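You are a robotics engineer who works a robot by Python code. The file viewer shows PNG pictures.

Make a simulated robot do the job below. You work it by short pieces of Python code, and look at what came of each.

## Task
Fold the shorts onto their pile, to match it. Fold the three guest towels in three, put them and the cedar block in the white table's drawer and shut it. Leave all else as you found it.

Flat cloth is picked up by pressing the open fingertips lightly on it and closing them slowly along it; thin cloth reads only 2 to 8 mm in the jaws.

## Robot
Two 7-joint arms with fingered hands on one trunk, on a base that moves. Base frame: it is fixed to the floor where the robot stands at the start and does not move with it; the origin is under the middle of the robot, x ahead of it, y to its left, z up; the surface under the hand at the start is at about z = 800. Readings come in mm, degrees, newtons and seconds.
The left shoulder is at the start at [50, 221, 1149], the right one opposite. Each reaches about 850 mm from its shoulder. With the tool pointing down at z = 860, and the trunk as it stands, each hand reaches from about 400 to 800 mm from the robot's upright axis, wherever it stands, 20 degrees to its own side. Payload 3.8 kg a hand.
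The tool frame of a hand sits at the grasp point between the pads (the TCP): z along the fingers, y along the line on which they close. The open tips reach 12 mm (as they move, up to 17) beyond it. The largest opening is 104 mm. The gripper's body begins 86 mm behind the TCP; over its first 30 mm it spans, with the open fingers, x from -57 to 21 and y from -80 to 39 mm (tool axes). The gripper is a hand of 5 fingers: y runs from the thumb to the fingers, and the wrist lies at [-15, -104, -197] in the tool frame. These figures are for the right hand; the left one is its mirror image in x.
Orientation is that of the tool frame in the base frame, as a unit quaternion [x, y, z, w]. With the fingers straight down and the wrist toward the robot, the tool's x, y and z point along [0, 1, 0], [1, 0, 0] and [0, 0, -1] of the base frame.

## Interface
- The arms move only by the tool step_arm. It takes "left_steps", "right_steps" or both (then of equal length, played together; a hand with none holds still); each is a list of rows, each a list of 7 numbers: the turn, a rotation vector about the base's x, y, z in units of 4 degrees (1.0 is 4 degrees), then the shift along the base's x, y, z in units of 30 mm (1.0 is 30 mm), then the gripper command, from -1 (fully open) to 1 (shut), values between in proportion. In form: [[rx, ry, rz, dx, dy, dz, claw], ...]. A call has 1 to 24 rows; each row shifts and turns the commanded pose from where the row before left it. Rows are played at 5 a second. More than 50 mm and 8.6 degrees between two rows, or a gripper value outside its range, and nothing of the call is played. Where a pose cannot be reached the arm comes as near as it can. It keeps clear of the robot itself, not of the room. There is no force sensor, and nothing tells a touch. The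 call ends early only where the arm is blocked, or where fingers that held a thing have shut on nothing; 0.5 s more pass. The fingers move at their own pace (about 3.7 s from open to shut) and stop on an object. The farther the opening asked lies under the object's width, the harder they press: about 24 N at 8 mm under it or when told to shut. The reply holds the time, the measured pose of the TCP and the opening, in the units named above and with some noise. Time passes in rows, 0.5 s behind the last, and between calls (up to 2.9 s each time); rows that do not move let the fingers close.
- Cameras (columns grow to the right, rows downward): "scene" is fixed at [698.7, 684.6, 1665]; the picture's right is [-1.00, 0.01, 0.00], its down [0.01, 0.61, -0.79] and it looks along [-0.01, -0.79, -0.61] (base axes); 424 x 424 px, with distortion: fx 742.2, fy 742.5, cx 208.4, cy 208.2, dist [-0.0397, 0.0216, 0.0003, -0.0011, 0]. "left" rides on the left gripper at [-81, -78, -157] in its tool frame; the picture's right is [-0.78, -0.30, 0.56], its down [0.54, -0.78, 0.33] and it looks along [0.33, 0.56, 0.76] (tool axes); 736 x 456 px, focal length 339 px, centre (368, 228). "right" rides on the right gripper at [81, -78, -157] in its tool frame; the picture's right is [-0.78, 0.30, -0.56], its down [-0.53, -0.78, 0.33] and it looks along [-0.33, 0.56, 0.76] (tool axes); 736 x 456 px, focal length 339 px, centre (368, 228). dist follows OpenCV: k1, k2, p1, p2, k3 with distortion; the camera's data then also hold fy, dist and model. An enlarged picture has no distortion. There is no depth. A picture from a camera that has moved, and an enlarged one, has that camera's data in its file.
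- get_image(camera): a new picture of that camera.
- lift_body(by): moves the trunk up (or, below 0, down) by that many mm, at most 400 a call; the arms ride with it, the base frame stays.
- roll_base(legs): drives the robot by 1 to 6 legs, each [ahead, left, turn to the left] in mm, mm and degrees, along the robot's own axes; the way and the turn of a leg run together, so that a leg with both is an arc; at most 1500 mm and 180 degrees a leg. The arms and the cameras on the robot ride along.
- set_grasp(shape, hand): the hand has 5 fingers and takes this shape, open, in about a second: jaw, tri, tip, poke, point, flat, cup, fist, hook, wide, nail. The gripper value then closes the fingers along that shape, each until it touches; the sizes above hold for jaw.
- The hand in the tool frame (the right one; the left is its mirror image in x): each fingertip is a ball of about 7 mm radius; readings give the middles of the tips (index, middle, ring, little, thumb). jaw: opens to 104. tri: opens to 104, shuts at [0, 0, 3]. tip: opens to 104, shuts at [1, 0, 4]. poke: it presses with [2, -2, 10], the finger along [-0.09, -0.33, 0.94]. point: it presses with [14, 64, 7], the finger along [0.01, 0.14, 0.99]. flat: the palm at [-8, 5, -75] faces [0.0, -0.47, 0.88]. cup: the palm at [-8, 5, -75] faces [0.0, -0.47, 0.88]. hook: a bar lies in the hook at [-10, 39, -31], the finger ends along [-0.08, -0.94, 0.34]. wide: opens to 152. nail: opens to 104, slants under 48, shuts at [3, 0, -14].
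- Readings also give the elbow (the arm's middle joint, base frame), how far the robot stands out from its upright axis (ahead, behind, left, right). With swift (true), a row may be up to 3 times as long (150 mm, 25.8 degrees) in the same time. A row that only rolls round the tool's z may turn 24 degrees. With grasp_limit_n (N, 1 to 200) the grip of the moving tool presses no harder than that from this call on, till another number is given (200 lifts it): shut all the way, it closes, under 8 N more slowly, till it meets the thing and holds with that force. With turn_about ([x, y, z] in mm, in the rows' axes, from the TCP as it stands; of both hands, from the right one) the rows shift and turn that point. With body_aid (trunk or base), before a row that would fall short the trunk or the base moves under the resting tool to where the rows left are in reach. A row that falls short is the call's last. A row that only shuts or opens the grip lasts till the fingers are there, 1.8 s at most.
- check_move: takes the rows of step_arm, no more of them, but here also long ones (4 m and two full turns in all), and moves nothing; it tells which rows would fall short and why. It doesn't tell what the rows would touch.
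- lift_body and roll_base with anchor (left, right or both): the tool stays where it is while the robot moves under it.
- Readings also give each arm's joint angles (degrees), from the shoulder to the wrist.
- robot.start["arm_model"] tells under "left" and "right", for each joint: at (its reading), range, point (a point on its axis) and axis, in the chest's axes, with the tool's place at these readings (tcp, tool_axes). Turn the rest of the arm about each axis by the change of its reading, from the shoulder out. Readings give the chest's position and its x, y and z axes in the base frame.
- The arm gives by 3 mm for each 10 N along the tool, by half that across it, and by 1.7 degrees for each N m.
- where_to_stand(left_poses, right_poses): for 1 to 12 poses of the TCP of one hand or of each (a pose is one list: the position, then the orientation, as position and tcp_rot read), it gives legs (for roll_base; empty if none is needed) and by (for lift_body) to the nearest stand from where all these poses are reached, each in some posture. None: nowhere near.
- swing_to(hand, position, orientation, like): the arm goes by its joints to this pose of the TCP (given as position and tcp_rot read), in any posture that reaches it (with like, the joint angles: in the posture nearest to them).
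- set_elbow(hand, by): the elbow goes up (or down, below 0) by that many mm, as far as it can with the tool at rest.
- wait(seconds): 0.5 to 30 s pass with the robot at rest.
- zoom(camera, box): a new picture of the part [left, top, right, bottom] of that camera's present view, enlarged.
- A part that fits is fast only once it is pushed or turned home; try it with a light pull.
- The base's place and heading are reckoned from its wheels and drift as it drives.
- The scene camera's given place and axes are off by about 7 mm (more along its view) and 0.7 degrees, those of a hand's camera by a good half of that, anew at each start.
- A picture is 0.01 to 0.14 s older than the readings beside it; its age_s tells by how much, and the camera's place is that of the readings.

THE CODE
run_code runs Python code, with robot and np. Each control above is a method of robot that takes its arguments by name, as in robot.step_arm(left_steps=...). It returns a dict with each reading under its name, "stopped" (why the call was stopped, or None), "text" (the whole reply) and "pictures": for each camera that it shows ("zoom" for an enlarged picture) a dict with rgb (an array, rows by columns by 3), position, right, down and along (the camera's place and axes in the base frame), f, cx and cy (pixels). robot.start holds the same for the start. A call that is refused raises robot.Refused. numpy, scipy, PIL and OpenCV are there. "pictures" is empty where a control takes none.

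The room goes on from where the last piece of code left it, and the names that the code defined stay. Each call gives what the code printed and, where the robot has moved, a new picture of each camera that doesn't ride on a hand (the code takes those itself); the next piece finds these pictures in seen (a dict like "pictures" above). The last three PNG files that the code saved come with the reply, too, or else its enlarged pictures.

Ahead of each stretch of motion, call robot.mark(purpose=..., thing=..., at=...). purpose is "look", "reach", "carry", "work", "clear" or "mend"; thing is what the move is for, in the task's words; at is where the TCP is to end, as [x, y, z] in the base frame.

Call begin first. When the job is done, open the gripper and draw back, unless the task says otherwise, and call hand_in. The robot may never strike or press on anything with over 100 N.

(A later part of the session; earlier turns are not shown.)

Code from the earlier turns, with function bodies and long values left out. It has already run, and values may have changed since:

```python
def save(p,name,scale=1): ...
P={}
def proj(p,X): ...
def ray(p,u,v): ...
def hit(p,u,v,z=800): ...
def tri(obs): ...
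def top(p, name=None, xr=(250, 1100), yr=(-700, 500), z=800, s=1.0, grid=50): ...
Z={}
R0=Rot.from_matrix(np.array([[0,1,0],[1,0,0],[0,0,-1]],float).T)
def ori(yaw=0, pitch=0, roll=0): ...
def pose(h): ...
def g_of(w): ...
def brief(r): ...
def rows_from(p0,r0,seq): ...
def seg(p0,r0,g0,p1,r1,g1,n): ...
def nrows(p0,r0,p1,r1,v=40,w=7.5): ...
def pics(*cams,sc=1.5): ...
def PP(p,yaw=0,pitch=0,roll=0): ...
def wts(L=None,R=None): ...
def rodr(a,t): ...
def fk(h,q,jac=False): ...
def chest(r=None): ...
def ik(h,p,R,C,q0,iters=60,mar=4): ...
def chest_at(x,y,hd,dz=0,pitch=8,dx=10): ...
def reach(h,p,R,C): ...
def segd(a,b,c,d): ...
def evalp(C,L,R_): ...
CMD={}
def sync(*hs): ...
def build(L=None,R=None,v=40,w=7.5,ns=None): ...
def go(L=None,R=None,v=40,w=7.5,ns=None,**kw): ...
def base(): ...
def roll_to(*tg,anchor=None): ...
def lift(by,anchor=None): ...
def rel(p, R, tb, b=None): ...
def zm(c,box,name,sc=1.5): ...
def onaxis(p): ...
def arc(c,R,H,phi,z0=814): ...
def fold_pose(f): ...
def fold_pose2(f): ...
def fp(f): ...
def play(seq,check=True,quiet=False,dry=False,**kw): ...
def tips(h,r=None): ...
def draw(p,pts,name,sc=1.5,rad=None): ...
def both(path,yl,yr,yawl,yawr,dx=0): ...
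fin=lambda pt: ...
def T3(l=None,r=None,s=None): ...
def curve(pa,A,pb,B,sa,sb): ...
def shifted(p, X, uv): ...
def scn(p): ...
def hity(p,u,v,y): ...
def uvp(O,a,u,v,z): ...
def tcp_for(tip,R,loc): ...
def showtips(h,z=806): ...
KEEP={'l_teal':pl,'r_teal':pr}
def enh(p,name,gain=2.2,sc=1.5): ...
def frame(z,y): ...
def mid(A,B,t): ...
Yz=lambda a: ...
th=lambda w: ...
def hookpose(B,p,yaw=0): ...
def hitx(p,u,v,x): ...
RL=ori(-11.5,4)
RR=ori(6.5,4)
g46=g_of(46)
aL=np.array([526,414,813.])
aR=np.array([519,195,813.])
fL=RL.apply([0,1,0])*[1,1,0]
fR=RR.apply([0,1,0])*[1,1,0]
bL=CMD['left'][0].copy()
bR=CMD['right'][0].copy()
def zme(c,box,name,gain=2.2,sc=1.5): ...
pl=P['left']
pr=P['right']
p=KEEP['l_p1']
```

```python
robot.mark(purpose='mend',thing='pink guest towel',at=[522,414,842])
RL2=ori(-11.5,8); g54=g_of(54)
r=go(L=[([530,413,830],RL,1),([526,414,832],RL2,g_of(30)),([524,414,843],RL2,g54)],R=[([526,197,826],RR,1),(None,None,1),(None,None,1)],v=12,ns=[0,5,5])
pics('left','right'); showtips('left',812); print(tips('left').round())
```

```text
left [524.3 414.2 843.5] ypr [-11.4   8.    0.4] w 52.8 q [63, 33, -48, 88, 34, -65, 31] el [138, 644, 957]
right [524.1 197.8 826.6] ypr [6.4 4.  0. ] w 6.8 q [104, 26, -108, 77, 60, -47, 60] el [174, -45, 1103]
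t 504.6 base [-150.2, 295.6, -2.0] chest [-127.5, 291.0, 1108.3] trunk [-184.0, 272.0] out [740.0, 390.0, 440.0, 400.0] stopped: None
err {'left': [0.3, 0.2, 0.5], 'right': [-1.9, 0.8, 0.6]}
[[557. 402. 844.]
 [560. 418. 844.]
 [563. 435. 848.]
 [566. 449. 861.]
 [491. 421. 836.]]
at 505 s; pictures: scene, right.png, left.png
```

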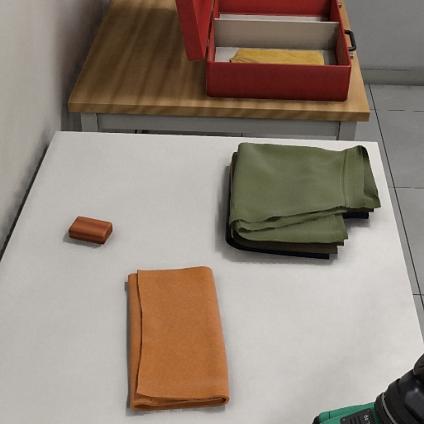

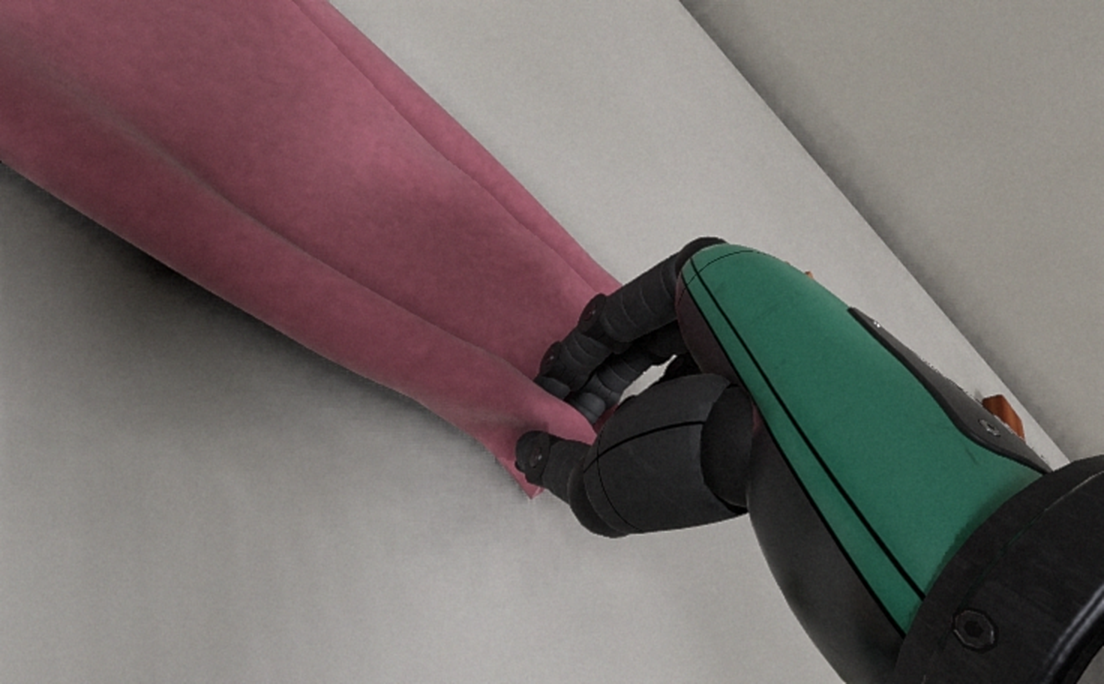

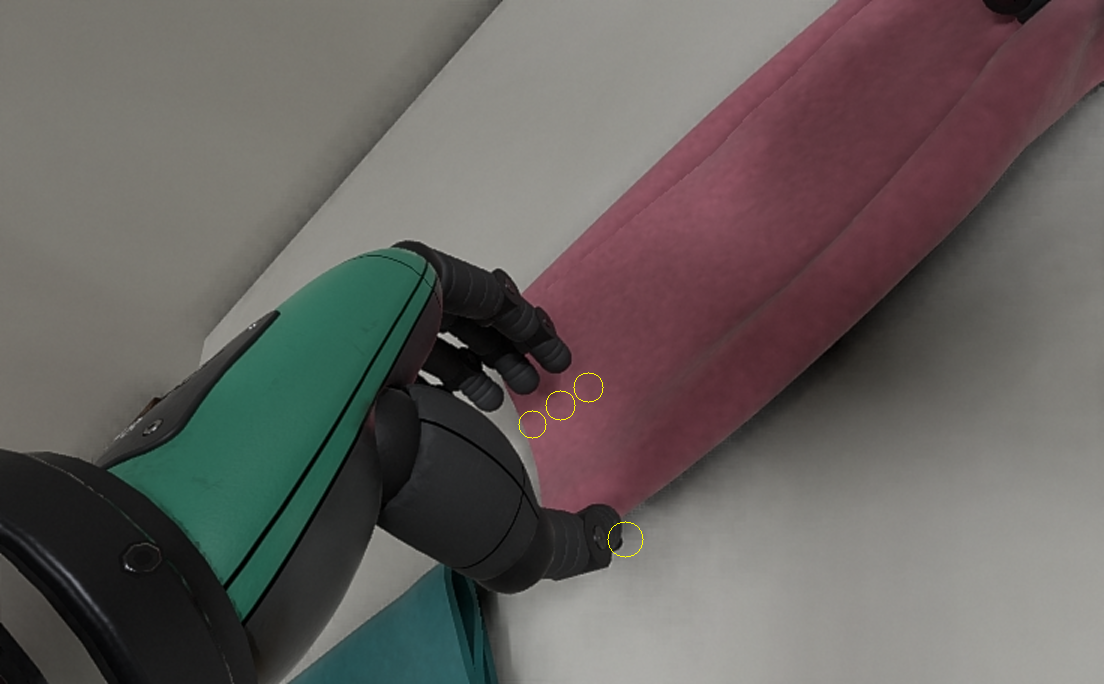

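```python
def scoop(h,T0,yaw,w0,n=11,outer='thumb',zt=806,dz=9.7,pmax=24,inner=8):
    """outer tip starts at T0 (xy) on the table and sweeps in; the inner tip rests on the packet"""
    sg=1 if outer=='thumb' else -1
    f=Yz(yaw).apply([1,0,0])*sg; out=[]; s0=w0+17
    for i in range(n+1):
        t=i/n; w=w0*(1-t); s=max(w,4)+17
        p=min(pmax,np.degrees(np.arcsin(min(1,dz/s))))*sg
        R=ori(yaw,p); loc=np.array([0,-s/2*sg,3 if sg>0 else 4])
        adv=(s0-s*np.cos(np.radians(p)))-inner*t if i else 0
        tip=np.r_[T0,zt]+f*max(adv,0)
        out.append((tip-R.apply(loc),R,g_of(w)))
    return out
sq=scoop('left',[488,421],-11.5,54)
for a in sq: print(a[0].round(1),round(-(a[1]*R0.inv()).as_euler('ZYX',degrees=True)[1],1),round(a[2],2))
robot.mark(purpose='mend',thing='pink guest towel',at=sq[-1][0].tolist())
r=go(L=sq+[(None,None,1)],v=[10]+[40]*12,ns=[0]*12+[2])
print(tips('left').round(1))
pics('left'); enh(P['left'],'left.png',1.6); zme('left',[300,225,470,345],'za',2.2)
```

```text
[522.1 414.1 813.8] 7.9 -0.04
[524.4 413.6 813.8] 8.4 0.06
[526.1 413.3 813.8] 9.1 0.15
[527.8 412.9 813.8] 9.9 0.24
[529.5 412.6 813.8] 10.9 0.34
[531.1 412.2 813.8] 12.1 0.43
[532.8 411.9 813.8] 13.5 0.53
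[534.5 411.5 813.7] 15.4 0.62
[536.2 411.2 813.7] 17.8 0.72
[537.8 410.9 813.6] 21.2 0.81
[539.4 410.5 813.2] 24.0 0.91
[539.1 410.6 813. ] 24.0 1.0
left [539.1 411.  816. ] ypr [-11.7  24.1   0.5] w 11.4 q [53, 35, -48, 91, 16, -46, 41] el [106, 655, 927]
right [523.8 197.7 826.9] ypr [6.4 4.1 0. ] w 6.8 q [104, 26, -108, 77, 60, -47, 60] el [174, -45, 1104]
t 508.6 base [-150.2, 295.5, -2.0] chest [-128.2, 290.9, 1109.1] trunk [-184.0, 272.0] out [730.0, 390.0, 450.0, 400.0] stopped: None
err {'left': [-0.0, 0.4, 3.0]}
[[553.9 402.5 818.9]
 [555.2 418.9 818.4]
 [553.3 436.6 818.8]
 [551.9 451.7 831. ]
 [535.4 410.  815.9]]
at 509 s; pictures: scene, left.png, za.png
```

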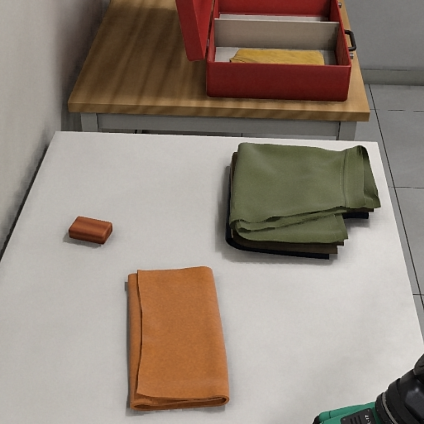

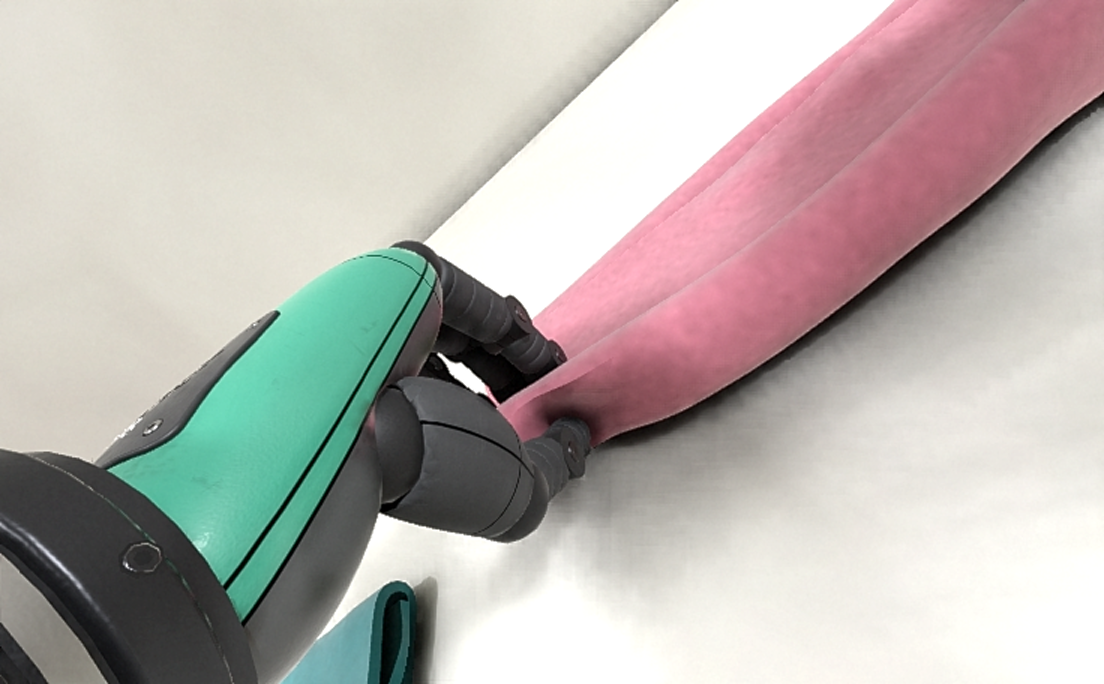

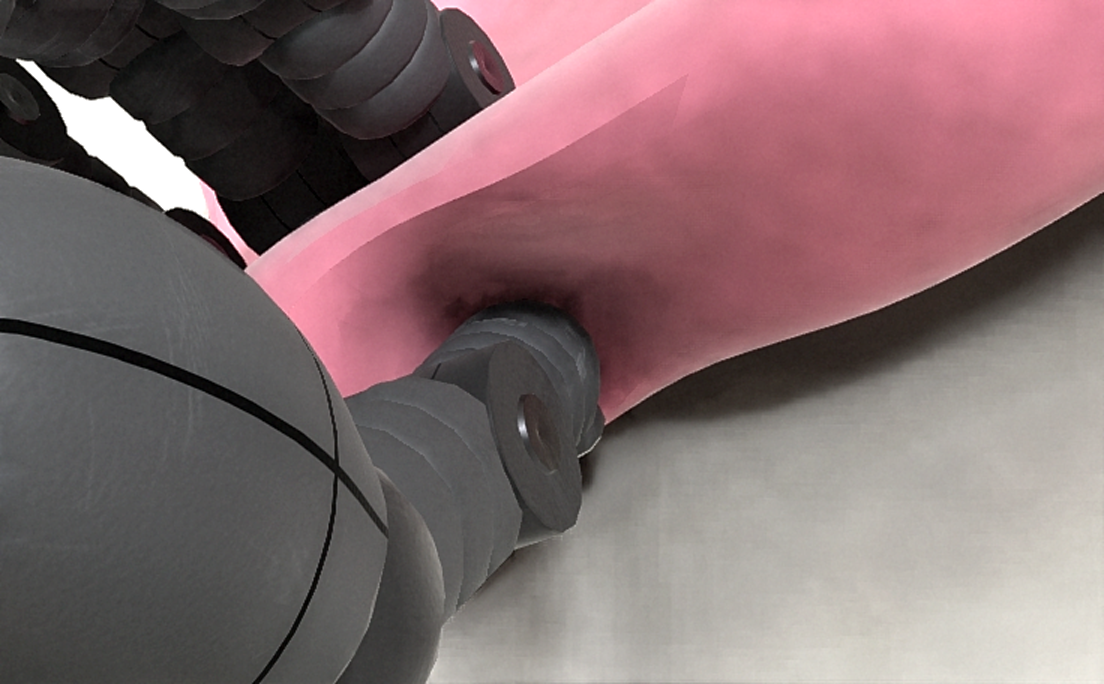

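```python
robot.mark(purpose='carry',thing='pink guest towel',at=[225,686,664])
def pair(x,yc,z,pt,ptr=None,half=109,hd=-2.5,g=1):
    f=Yz(hd).apply([1,0,0]); l=Yz(hd).apply([0,1,0]); c=np.array([x,yc,z],float)
    return (c+l*half,ori(hd-9,pt),g),(c-l*half,ori(hd+9,pt if ptr is None else ptr),g)
def two(W,**kw):
    A=[pair(*w[:4],**(w[4] if len(w)>4 else {})) for w in W]
    return go(L=[a[0] for a in A],R=[a[1] for a in A],**kw)
r=two([(532,305,850,14,dict(ptr=4)),(520,306,895,5,dict(ptr=2)),(470,308,930,0),(380,312,935,-5),(305,315,915,-10)],v=[12,15,20,22,18],w=5)
pics('left','right'); KEEP['l_p3']=P['left']; KEEP['r_p3']=P['right']; enh(P['left'],'left.png',1.5); enh(P['right'],'right.png',1.4)
```

```text
left [310.6 424.2 914.6] ypr [-11.6 -10.    0. ] w 6.5 q [61, 49, -41, 127, 55, -100, 47] el [100, 710, 983]
right [298.9 205.8 913.9] ypr [ 6.6 -9.8  0.2] w 6.5 q [120, 44, -105, 123, 74, -73, 74] el [116, -123, 1168]
t 513.6 base [-150.2, 295.6, -2.0] chest [-127.1, 290.8, 1108.7] trunk [-184.0, 272.0] out [520.0, 390.0, 500.0, 470.0] stopped: None
err {'left': [0.8, 0.3, -0.4], 'right': [-1.3, -0.3, -1.1]}
at 515 s; pictures: scene, left.png, right.png
```

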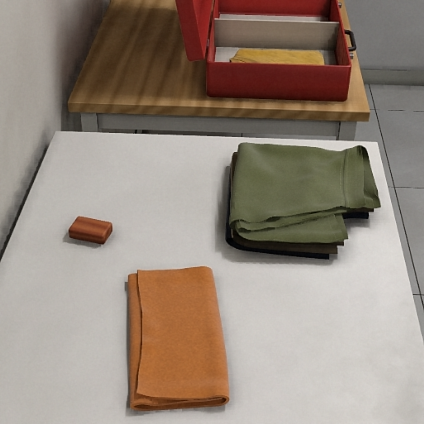

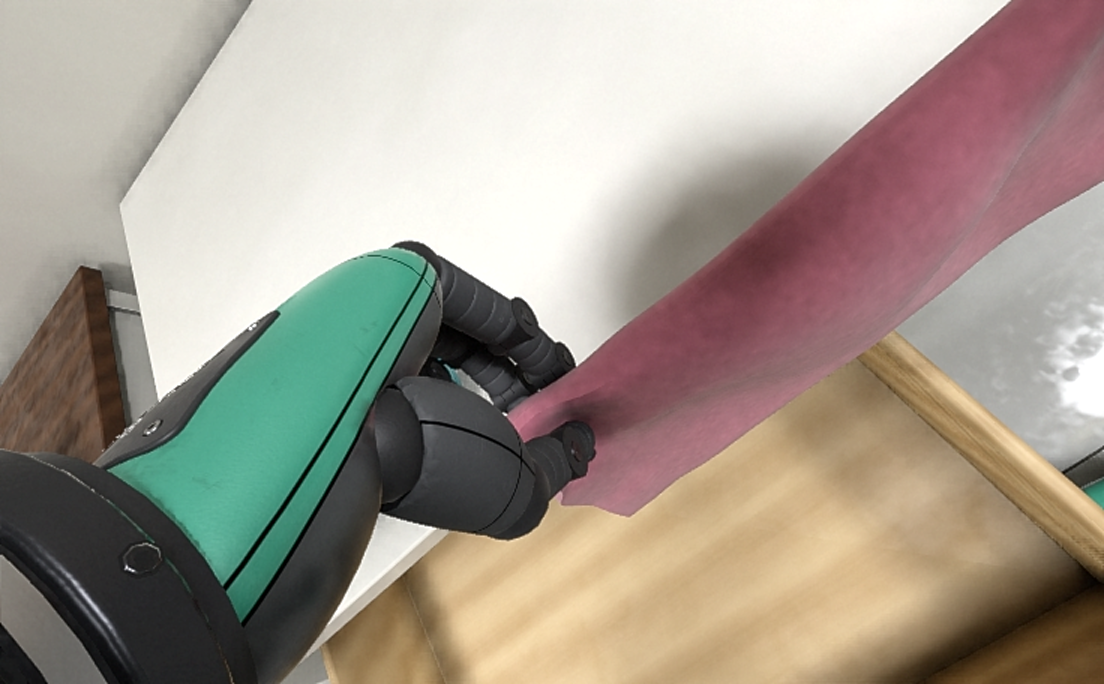

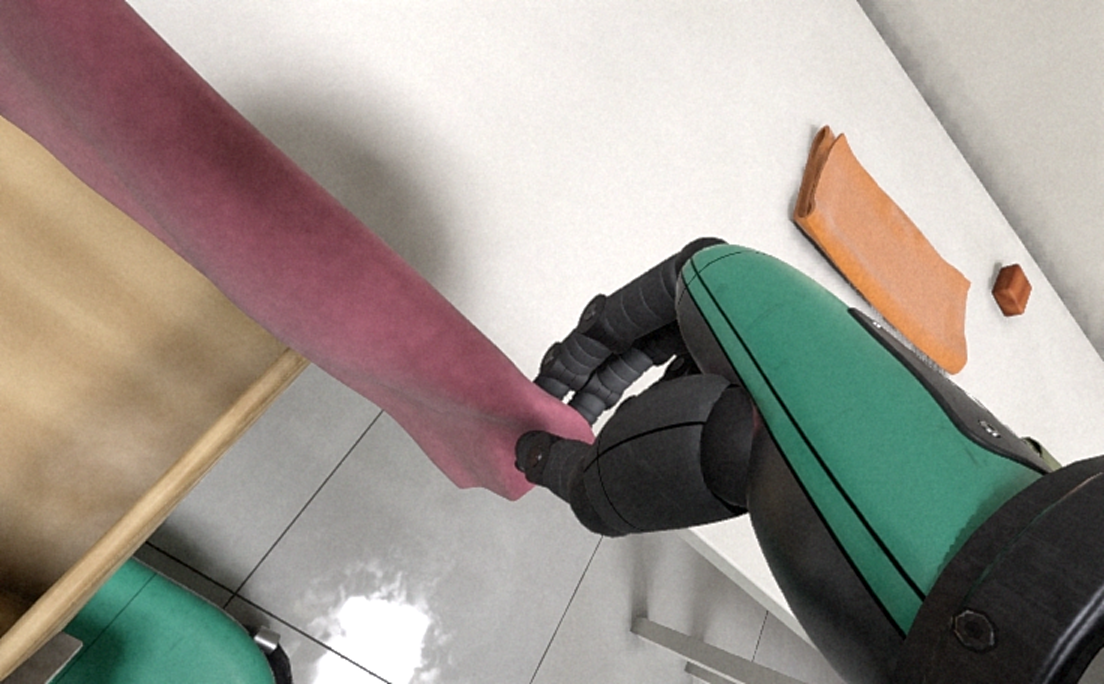

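```python
pl=P['left']; pr=P['right']; print(pl['position'],pr['position'])
print('bottom L',[hity(pl,630/1.5,516/1.5,y).round() for y in (440,450,460)])
print('bottom R',[hity(pr,460/1.5,487/1.5,y).round() for y in (190,180,170)])
print('bottom mid',curve(pl,[(750,432),(880,340),(1000,245)],pr,[(0,115),(100,190),(200,272),(300,352),(380,400)],1.5,1.5))
p6=KEEP['l_d6']
print('left floor edge',curve(pl,[(410,590),(440,675)],p6,[(405,497),(412,515),(475,683),(490,723)],1.5,1.5))
print('right floor edge',curve(pl,[(960,455),(1080,560)],p6,[(845,128),(1103,318),(1300,463)],1.5,1.5))
print('front floor edge',curve(pl,[(940,672),(1080,590)],p6,[(900,738),(1005,683),(1103,632),(1400,477)],1.5,1.5))
print('right wall top outer',tri([(pl,897/1.5,333/1.5),(pr,308/1.5,362/1.5)]),curve(pl,[(1000,420),(1090,497)],p6,[(945,42),(1103,128),(1400,290)],1.5,1.5))
print('orange',[hit(pr,u/1.5,v/1.5,812).round() for u,v in [(797,218),(826,127),(955,372),(969,283)]],'cedar',hit(pr,1012/1.5,290/1.5,815).round())
```

```text
[ 245.7  354.4 1082. ] [ 239.6  281.2 1082.6]
bottom L [array([280., 440., 857.]), array([284., 450., 831.]), array([288., 460., 805.])]
bottom R [array([282., 190., 809.]), array([286., 180., 779.]), array([291., 170., 749.])]
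bottom mid [([267.0, 367.0, 940.0], np.float64(2.8)), ([258.0, 338.0, 988.0], np.float64(1.7)), ([254.0, 326.0, 1009.0], np.float64(0.8))]
left floor edge [([379.0, 717.0, 707.0], np.float64(0.5)), ([303.0, 719.0, 710.0], np.float64(0.1))]
right floor edge [([208.0, 304.0, 648.0], np.float64(0.3)), ([133.0, 303.0, 636.0], np.float64(4.8))]
front floor edge [([109.0, 415.0, 605.0], np.float64(0.1)), ([105.0, 312.0, 598.0], np.float64(0.0))]
right wall top outer (array([284.2225532 , 294.68962716, 789.27164249]), [np.float64(8.452272220641621), np.float64(8.452272220641461)]) [([220.0, 293.0, 758.0], np.float64(0.3)), ([188.0, 297.0, 766.0], np.float64(9.7))]
orange [array([659.,  48., 812.]), array([801.,  57., 812.]), array([ 698., -243.,  812.]), array([ 846., -245.,  812.])] cedar [ 923. -344.  815.]
at 515 s; pictures: none, as the robot has not moved
```

```python
r=roll_to((-155,562,-2))
pics('left','right'); KEEP['l_p4']=P['left']; KEEP['r_p4']=P['right']; enh(P['left'],'left.png',1.5); enh(P['right'],'right.png',1.4)
```

```text
left [307.6 692.  914.6] ypr [-11.6 -10.    0. ] w 6.5 q [61, 48, -41, 127, 55, -100, 47] el [97, 976, 983]
right [296.  474.1 914.6] ypr [ 6.7 -9.8  0. ] w 6.5 q [120, 44, -104, 123, 74, -73, 74] el [114, 145, 1169]
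t 519.0 base [-156.5, 558.5, -2.3] chest [-130.1, 558.2, 1108.6] trunk [-184.0, 273.0] out [520.0, 390.0, 500.0, 470.0] stopped: None
at 520 s; pictures: scene, left.png, right.png
```

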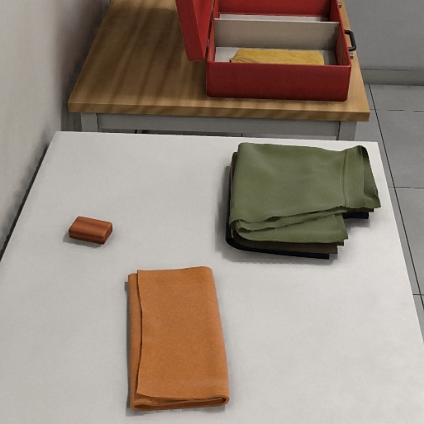

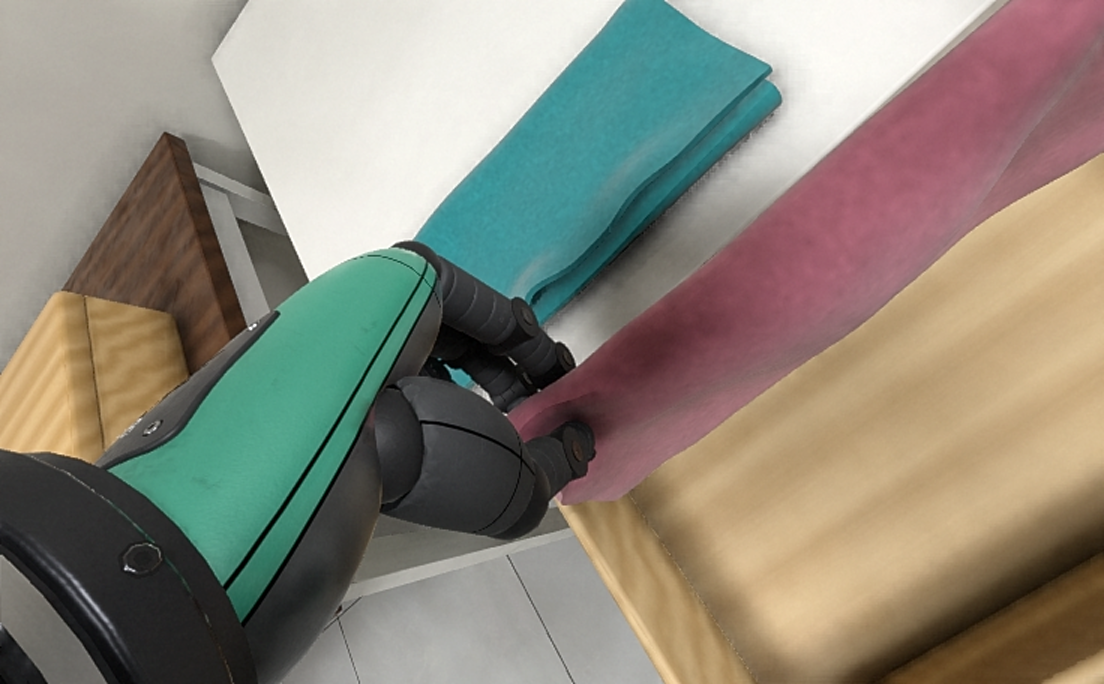

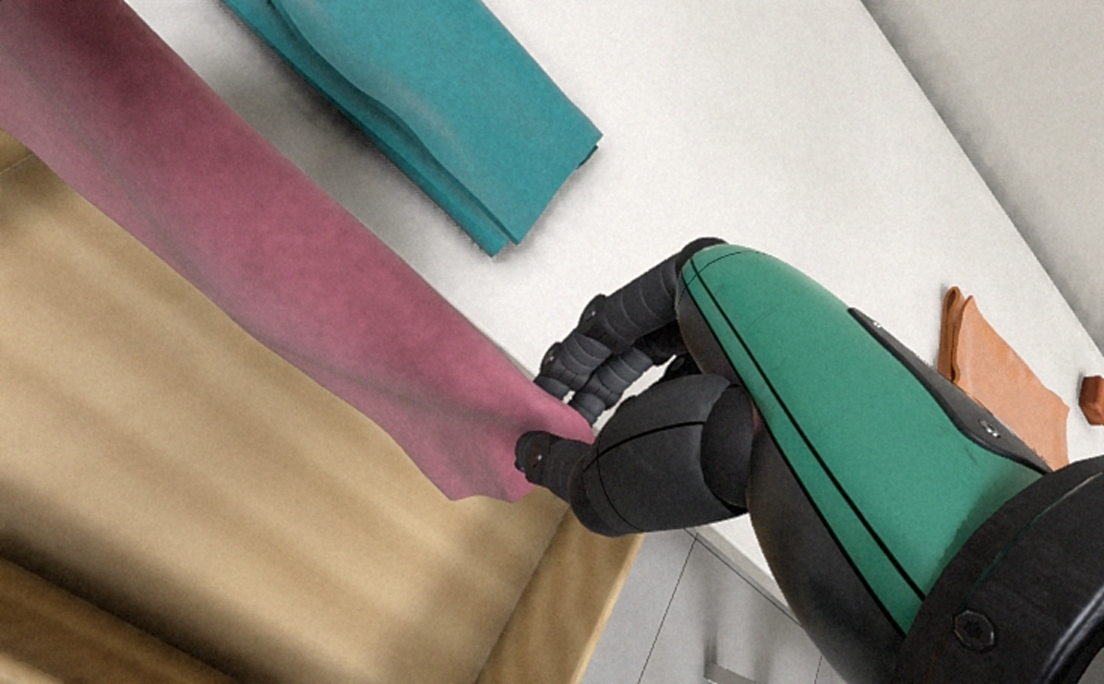

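```python
pl=P['left']; pr=P['right']; print(pl['position'],pr['position'])
H=lambda p,uv,z,s=1.5:[hit(p,u/s,v/s,z).round().tolist()[:2] for u,v in uv]
print('L floor edge',H(pl,[(630,500),(750,672)],650),'L top in',H(pl,[(585,505),(690,683)],759),'out',H(pl,[(558,505),(662,683)],759))
print('front floor edge',H(pl,[(885,683),(1103,552)],650),H(pr,[(0,560),(235,683)],650),'front top in',H(pl,[(1030,683),(1103,638)],762),H(pr,[(0,645),(70,683)],762))
print('R floor edge',H(pr,[(565,510),(476,683)],650),'R top out',H(pr,[(641,537),(573,683)],759))
print('table edge',H(pl,[(995,2),(880,105)],802),H(pr,[(440,295),(530,375),(695,528)],802))
print('left floor edge stereo',curve(pr,[(5,172),(28,157)],pl,[(500,314),(630,500),(750,672)],1.5,1.5))
print('teal',H(pl,[(780,97),(645,-12),(545,322)],812),H(pr,[(495,255),(602,137)],814))
print('bottom L',[hity(pl,620/1.5,500/1.5,y).round() for y in (708,718,728)])
print('bottom R',[hity(pr,450/1.5,500/1.5,y).round() for y in (462,455,448)])
```

```text
[ 243.1  620.7 1082.1] [ 236.6  548.7 1083.1]
L floor edge [[320.0, 777.0], [173.0, 779.0]] L top in [[317.0, 766.0], [202.0, 773.0]] out [[329.0, 783.0], [210.0, 788.0]]
front floor edge [[129.0, 708.0], [127.0, 559.0]] [[123.0, 618.0], [119.0, 464.0]] front top in [[133.0, 636.0], [134.0, 601.0]] [[127.0, 577.0], [125.0, 545.0]]
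R floor edge [[341.0, 303.0], [186.0, 304.0]] R top out [[333.0, 296.0], [225.0, 300.0]]
table edge [[359.0, 424.0], [361.0, 487.0]] [[362.0, 529.0], [359.0, 455.0], [349.0, 289.0]]
left floor edge stereo [([299.0, 769.0, 673.0], np.float64(0.9)), ([312.0, 768.0, 676.0], np.float64(0.5))]
teal [[401.0, 512.0], [533.0, 500.0], [408.0, 695.0]] [[401.0, 519.0], [538.0, 510.0]]
bottom L [array([287., 708., 852.]), array([292., 718., 826.]), array([297., 728., 799.])]
bottom R [array([269., 462., 821.]), array([271., 455., 799.]), array([274., 448., 778.])]
at 520 s; pictures: none, as the robot has not moved
```

```python
robot.mark(purpose='carry',thing='pink guest towel',at=[238,688,669])
W=[(313,579,850,8),(320,577,772,21),(316,577,748,21),(293,578,714,13),(260,579,686,4),(233,580,670,-3)]
r=two(W,v=[22,20,12,13,13,11],w=5)
pics('left','right'); KEEP['l_p5']=P['left']; KEEP['r_p5']=P['right']; enh(P['left'],'left.png',1.4); enh(P['right'],'right.png',1.3)
```

```text
left [238.2 686.8 673.7] ypr [-11.4  -2.8  -0. ] w 6.4 q [26, 56, -57, 127, 12, -65, 60] el [-12, 1003, 929]
right [230.7 470.7 674. ] ypr [ 6.6 -2.4 -0.1] w 7.0 q [91, 39, -125, 124, 19, -66, 104] el [130, 162, 1043]
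t 524.4 base [-156.4, 558.5, -2.3] chest [-131.3, 557.4, 1110.0] trunk [-184.0, 273.0] out [450.0, 390.0, 520.0, 460.0] stopped: None
err {'left': [0.4, -2.1, 3.7], 'right': [2.5, -0.4, 4.0]}
at 524 s; pictures: scene, left.png, right.png
```

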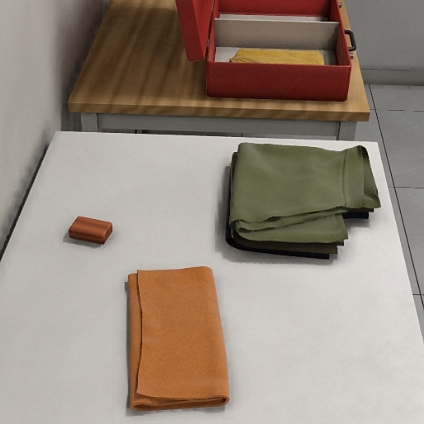

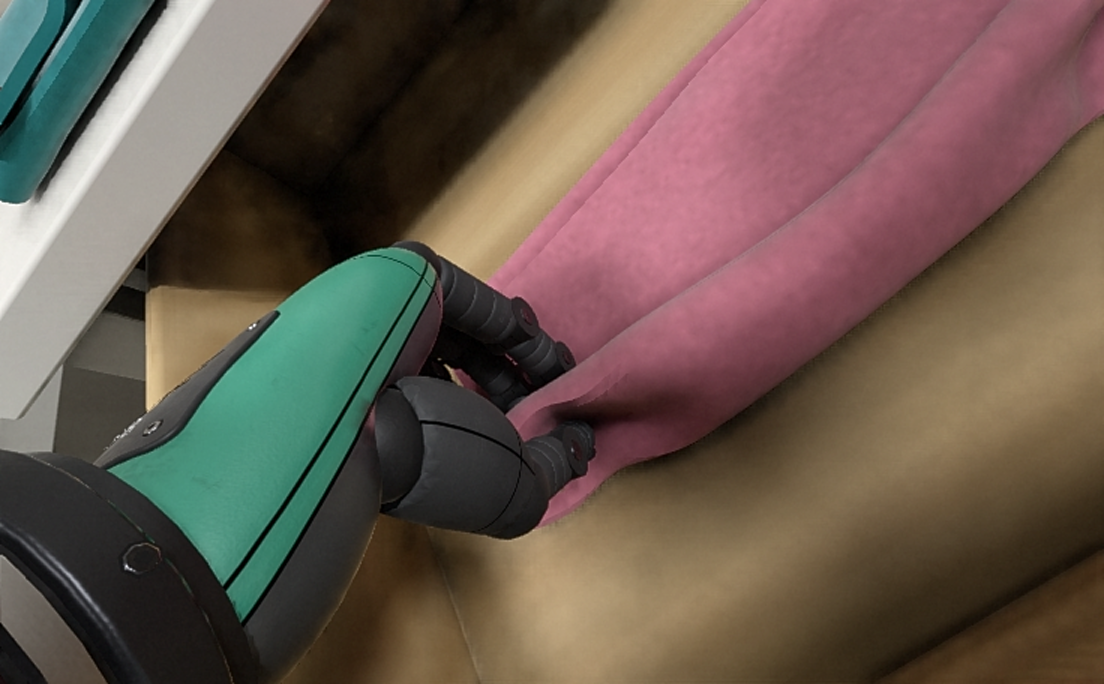

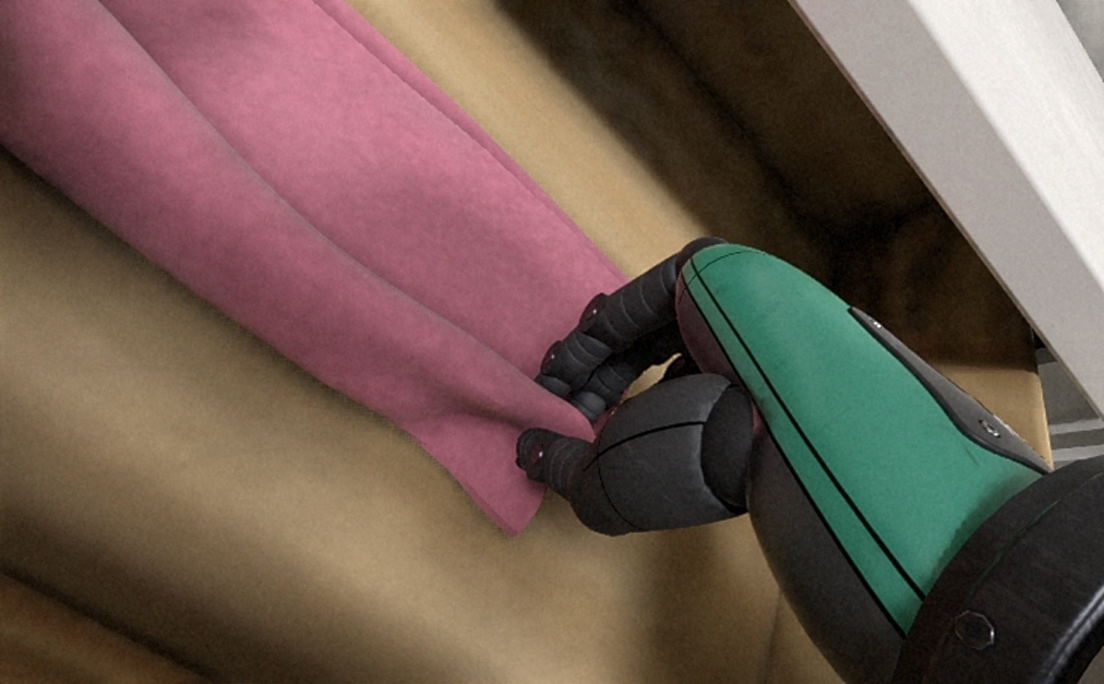

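```python
robot.mark(purpose='clear',thing='pink guest towel',at=[232,689,725])
W=[(229,580,678,-3,dict(g=g_of(25))),(224,580,690,-3,dict(g=g_of(48))),(226,580,725,-2,dict(g=g_of(54)))]
r=two(W,v=18,ns=[5,4,0])
pics('left','right'); KEEP['l_p6']=P['left']; KEEP['r_p6']=P['right']; enh(P['left'],'left.png',1.4); enh(P['right'],'right.png',1.3)
```

```text
left [230.2 687.9 725.5] ypr [-11.4  -2.    0. ] w 52.8 q [28, 60, -54, 136, 16, -71, 61] el [-10, 1015, 947]
right [222.1 469.6 725.4] ypr [ 6.5 -2.1 -0.2] w 52.2 q [98, 42, -124, 132, 25, -70, 103] el [125, 148, 1071]
t 527.1 base [-156.5, 558.5, -2.3] chest [-130.3, 557.5, 1109.0] trunk [-184.0, 273.0] out [450.0, 390.0, 530.0, 470.0] stopped: None
err {'left': [-0.6, -1.0, 0.5], 'right': [0.9, -1.5, 0.4]}
at 527 s; pictures: scene, left.png, right.png
```

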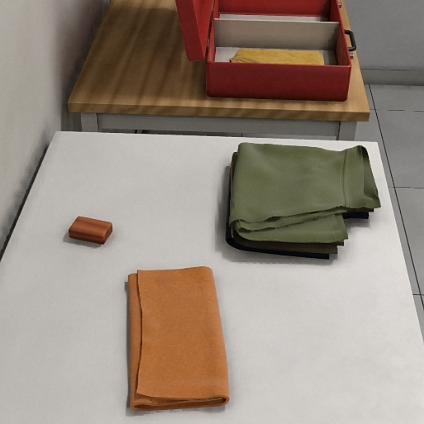

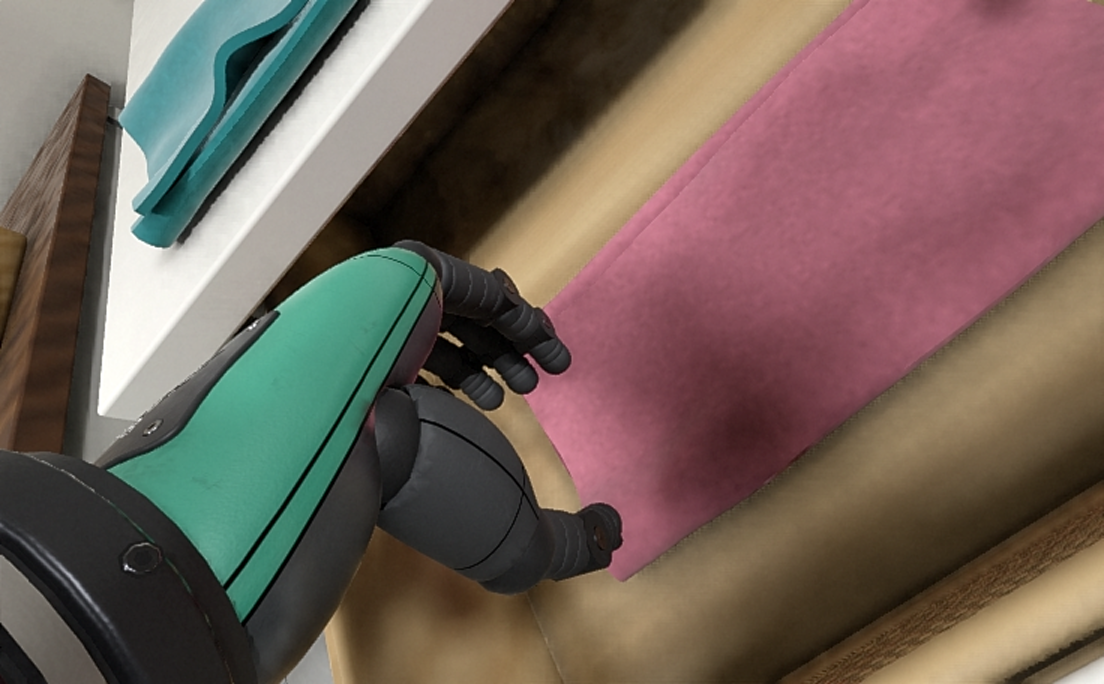

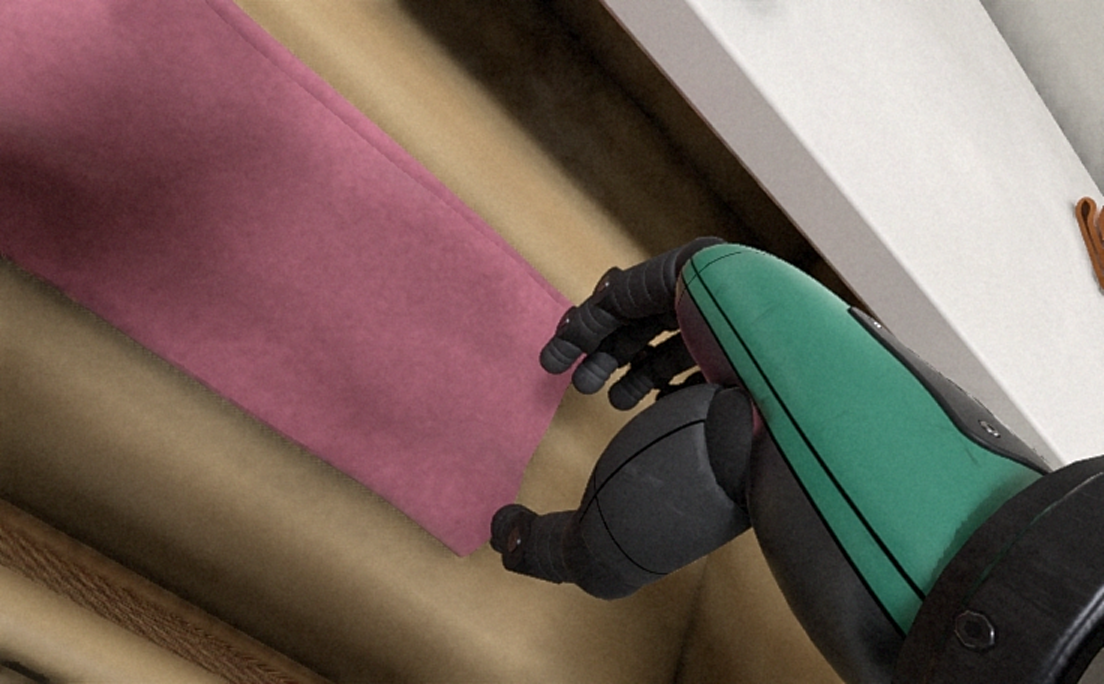

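```python
pl=P['left']; pr=P['right']
print('pink near',H(pl,[(622,580),(1103,215)],662),H(pr,[(462,556),(0,255)],662),'far',H(pl,[(548,305),(852,2)],664),H(pr,[(572,303),(235,2)],664))
def tealseq(TL,TR,pm=18):
    return scoop('left',TL,-11.5,54,outer='fingers',dz=7.7,pmax=pm),scoop('right',TR,6.5,54,outer='fingers',dz=7.7,pmax=pm)
sl,sr=tealseq([560,745],[551,538])
for a,b in zip(sl,sr): print(a[0].round(1),b[0].round(1),round(-(a[1]*R0.inv()).as_euler('ZYX',degrees=True)[1],1))
A=[pair(262,590,800,-6,g=g54),pair(330,612,868,-8,g=g54),pair(450,636,872,-6,g=g54)]
hl=(sl[0][0]+[0,0,32],sl[0][1],g54); hr=(sr[0][0]+[0,0,32],sr[0][1],g54)
go(L=[a[0] for a in A]+[hl]+sl[::3]+[sl[-1]],R=[a[1] for a in A]+[hr]+sr[::3]+[sr[-1]],dry=True)
```

```text
pink near [[190.0, 722.0], [186.0, 502.0]] [[182.0, 452.0], [183.0, 649.0]] far [[330.0, 675.0], [329.0, 465.0]] [[331.0, 466.0], [332.0, 687.0]]
[525.8 751.9 813.8] [516.4 534.1 813.8] -6.2
[523.8 752.4 813.8] [514.3 533.8 813.8] -6.7
[522.1 752.7 813.8] [512.6 533.6 813.8] -7.2
[520.4 753.1 813.8] [510.9 533.4 813.8] -7.9
[518.7 753.4 813.8] [509.2 533.2 813.8] -8.6
[517.1 753.7 813.8] [507.5 533.  813.8] -9.5
[515.4 754.1 813.8] [505.8 532.9 813.8] -10.7
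[513.8 754.4 813.8] [504.1 532.7 813.8] -12.1
[512.2 754.7 813.7] [502.5 532.5 813.7] -14.0
[510.6 755.1 813.7] [500.9 532.3 813.7] -16.7
[509.  755.4 813.2] [499.3 532.1 813.2] -18.0
[509.3 755.3 813. ] [499.6 532.1 813. ] -18.0
CHECK n=17 ['every row is in reach']
at 527 s; pictures: scene
```

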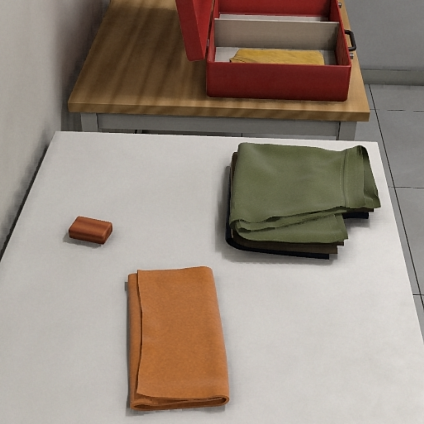

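```python
robot.mark(purpose='reach',thing='teal guest towel',at=sl[0][0].tolist())
r=go(L=[a[0] for a in A]+[hl],R=[a[1] for a in A]+[hr],v=[35,40,40,30])
pics('left','right'); KEEP['l_t1']=P['left']; KEEP['r_t1']=P['right']
for h in ('left','right'): print(h,tips(h).round(0)); showtips(h,812)
```

```text
left [526.1 750.5 846.3] ypr [-11.5  -6.3   0.1] w 52.9 q [70, 32, -45, 73, 48, -75, 16] el [152, 907, 985]
right [516.7 532.8 846.6] ypr [ 6.7 -6.   0. ] w 52.2 q [103, 12, -102, 61, 75, -58, 48] el [191, 294, 1105]
t 530.3 base [-156.5, 558.5, -2.3] chest [-130.7, 557.5, 1109.2] trunk [-184.0, 273.0] out [750.0, 390.0, 440.0, 340.0] stopped: None
err {'left': [0.3, -1.4, 0.5], 'right': [0.3, -1.3, 0.8]}
left [[558. 738. 839.]
 [562. 754. 838.]
 [565. 770. 843.]
 [571. 785. 855.]
 [492. 758. 847.]]
right [[550. 543. 839.]
 [552. 525. 840.]
 [554. 509. 843.]
 [558. 496. 854.]
 [483. 527. 848.]]
at 530 s; pictures: scene, left.png, right.png
```

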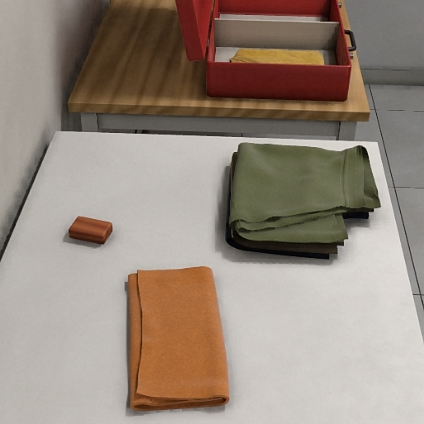

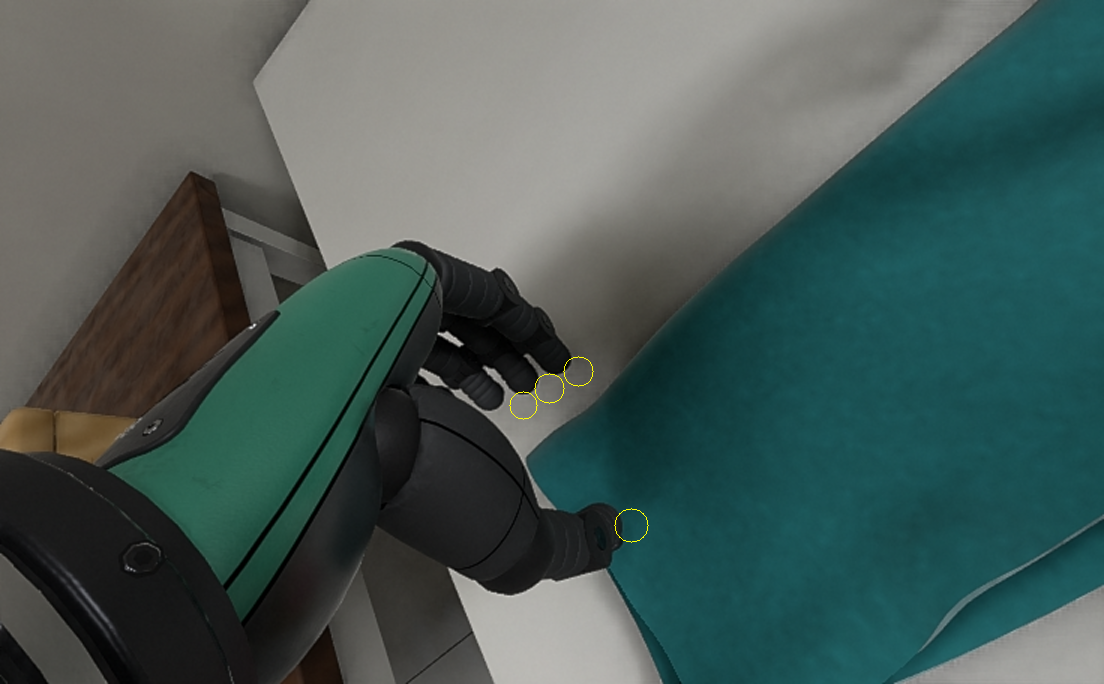

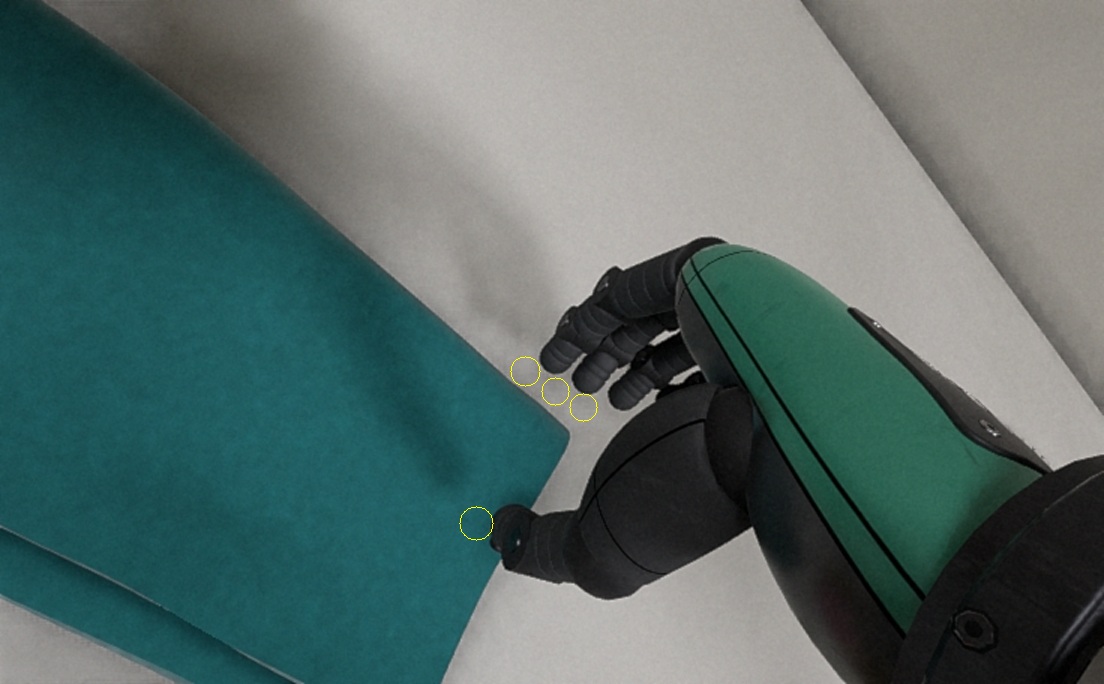

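```python
print(H(P['left'],[(590,408),(530,455),(680,310)],817),H(P['right'],[(510,375),(568,432)],817))
sl,sr=tealseq([551,745],[549,538])
robot.mark(purpose='reach',thing='teal guest towel',at=sl[-1][0].tolist())
r=go(L=sl+[(None,None,1)],R=sr+[(None,None,1)],v=[10]+[40]*12,ns=[0]*12+[2])
print(tips('left').round(1)); print(tips('right').round(1))
pics('left','right'); enh(P['left'],'left.png',1.7); enh(P['right'],'right.png',1.5)
```

```text
[[538.0, 742.0], [541.0, 778.0], [543.0, 687.0]] [[541.0, 549.0], [537.0, 512.0]]
left [500.8 751.4 817.6] ypr [-11.7 -17.4  -0.1] w 13.0 q [72, 30, -48, 66, 51, -82, 14] el [161, 894, 989]
right [498.8 531.4 818.5] ypr [  6.6 -17.2   0.4] w 11.7 q [99, 6, -100, 48, 84, -64, 37] el [194, 324, 1086]
t 534.4 base [-156.5, 558.4, -2.3] chest [-131.7, 557.2, 1109.0] trunk [-184.0, 273.0] out [730.0, 390.0, 430.0, 340.0] stopped: None
err {'left': [0.5, -3.9, 4.6], 'right': [1.2, -0.7, 5.5]}
[[512.2 743.7 808.8]
 [516.7 760.5 809.1]
 [516.2 776.6 814.1]
 [523.  790.4 826. ]
 [494.9 752.6 818.7]]
[[510.8 539.2 810.6]
 [511.8 521.4 811.1]
 [509.3 504.3 815.8]
 [516.2 491.2 827.3]
 [491.1 532.2 820.6]]
at 534 s; pictures: scene, left.png, right.png
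```

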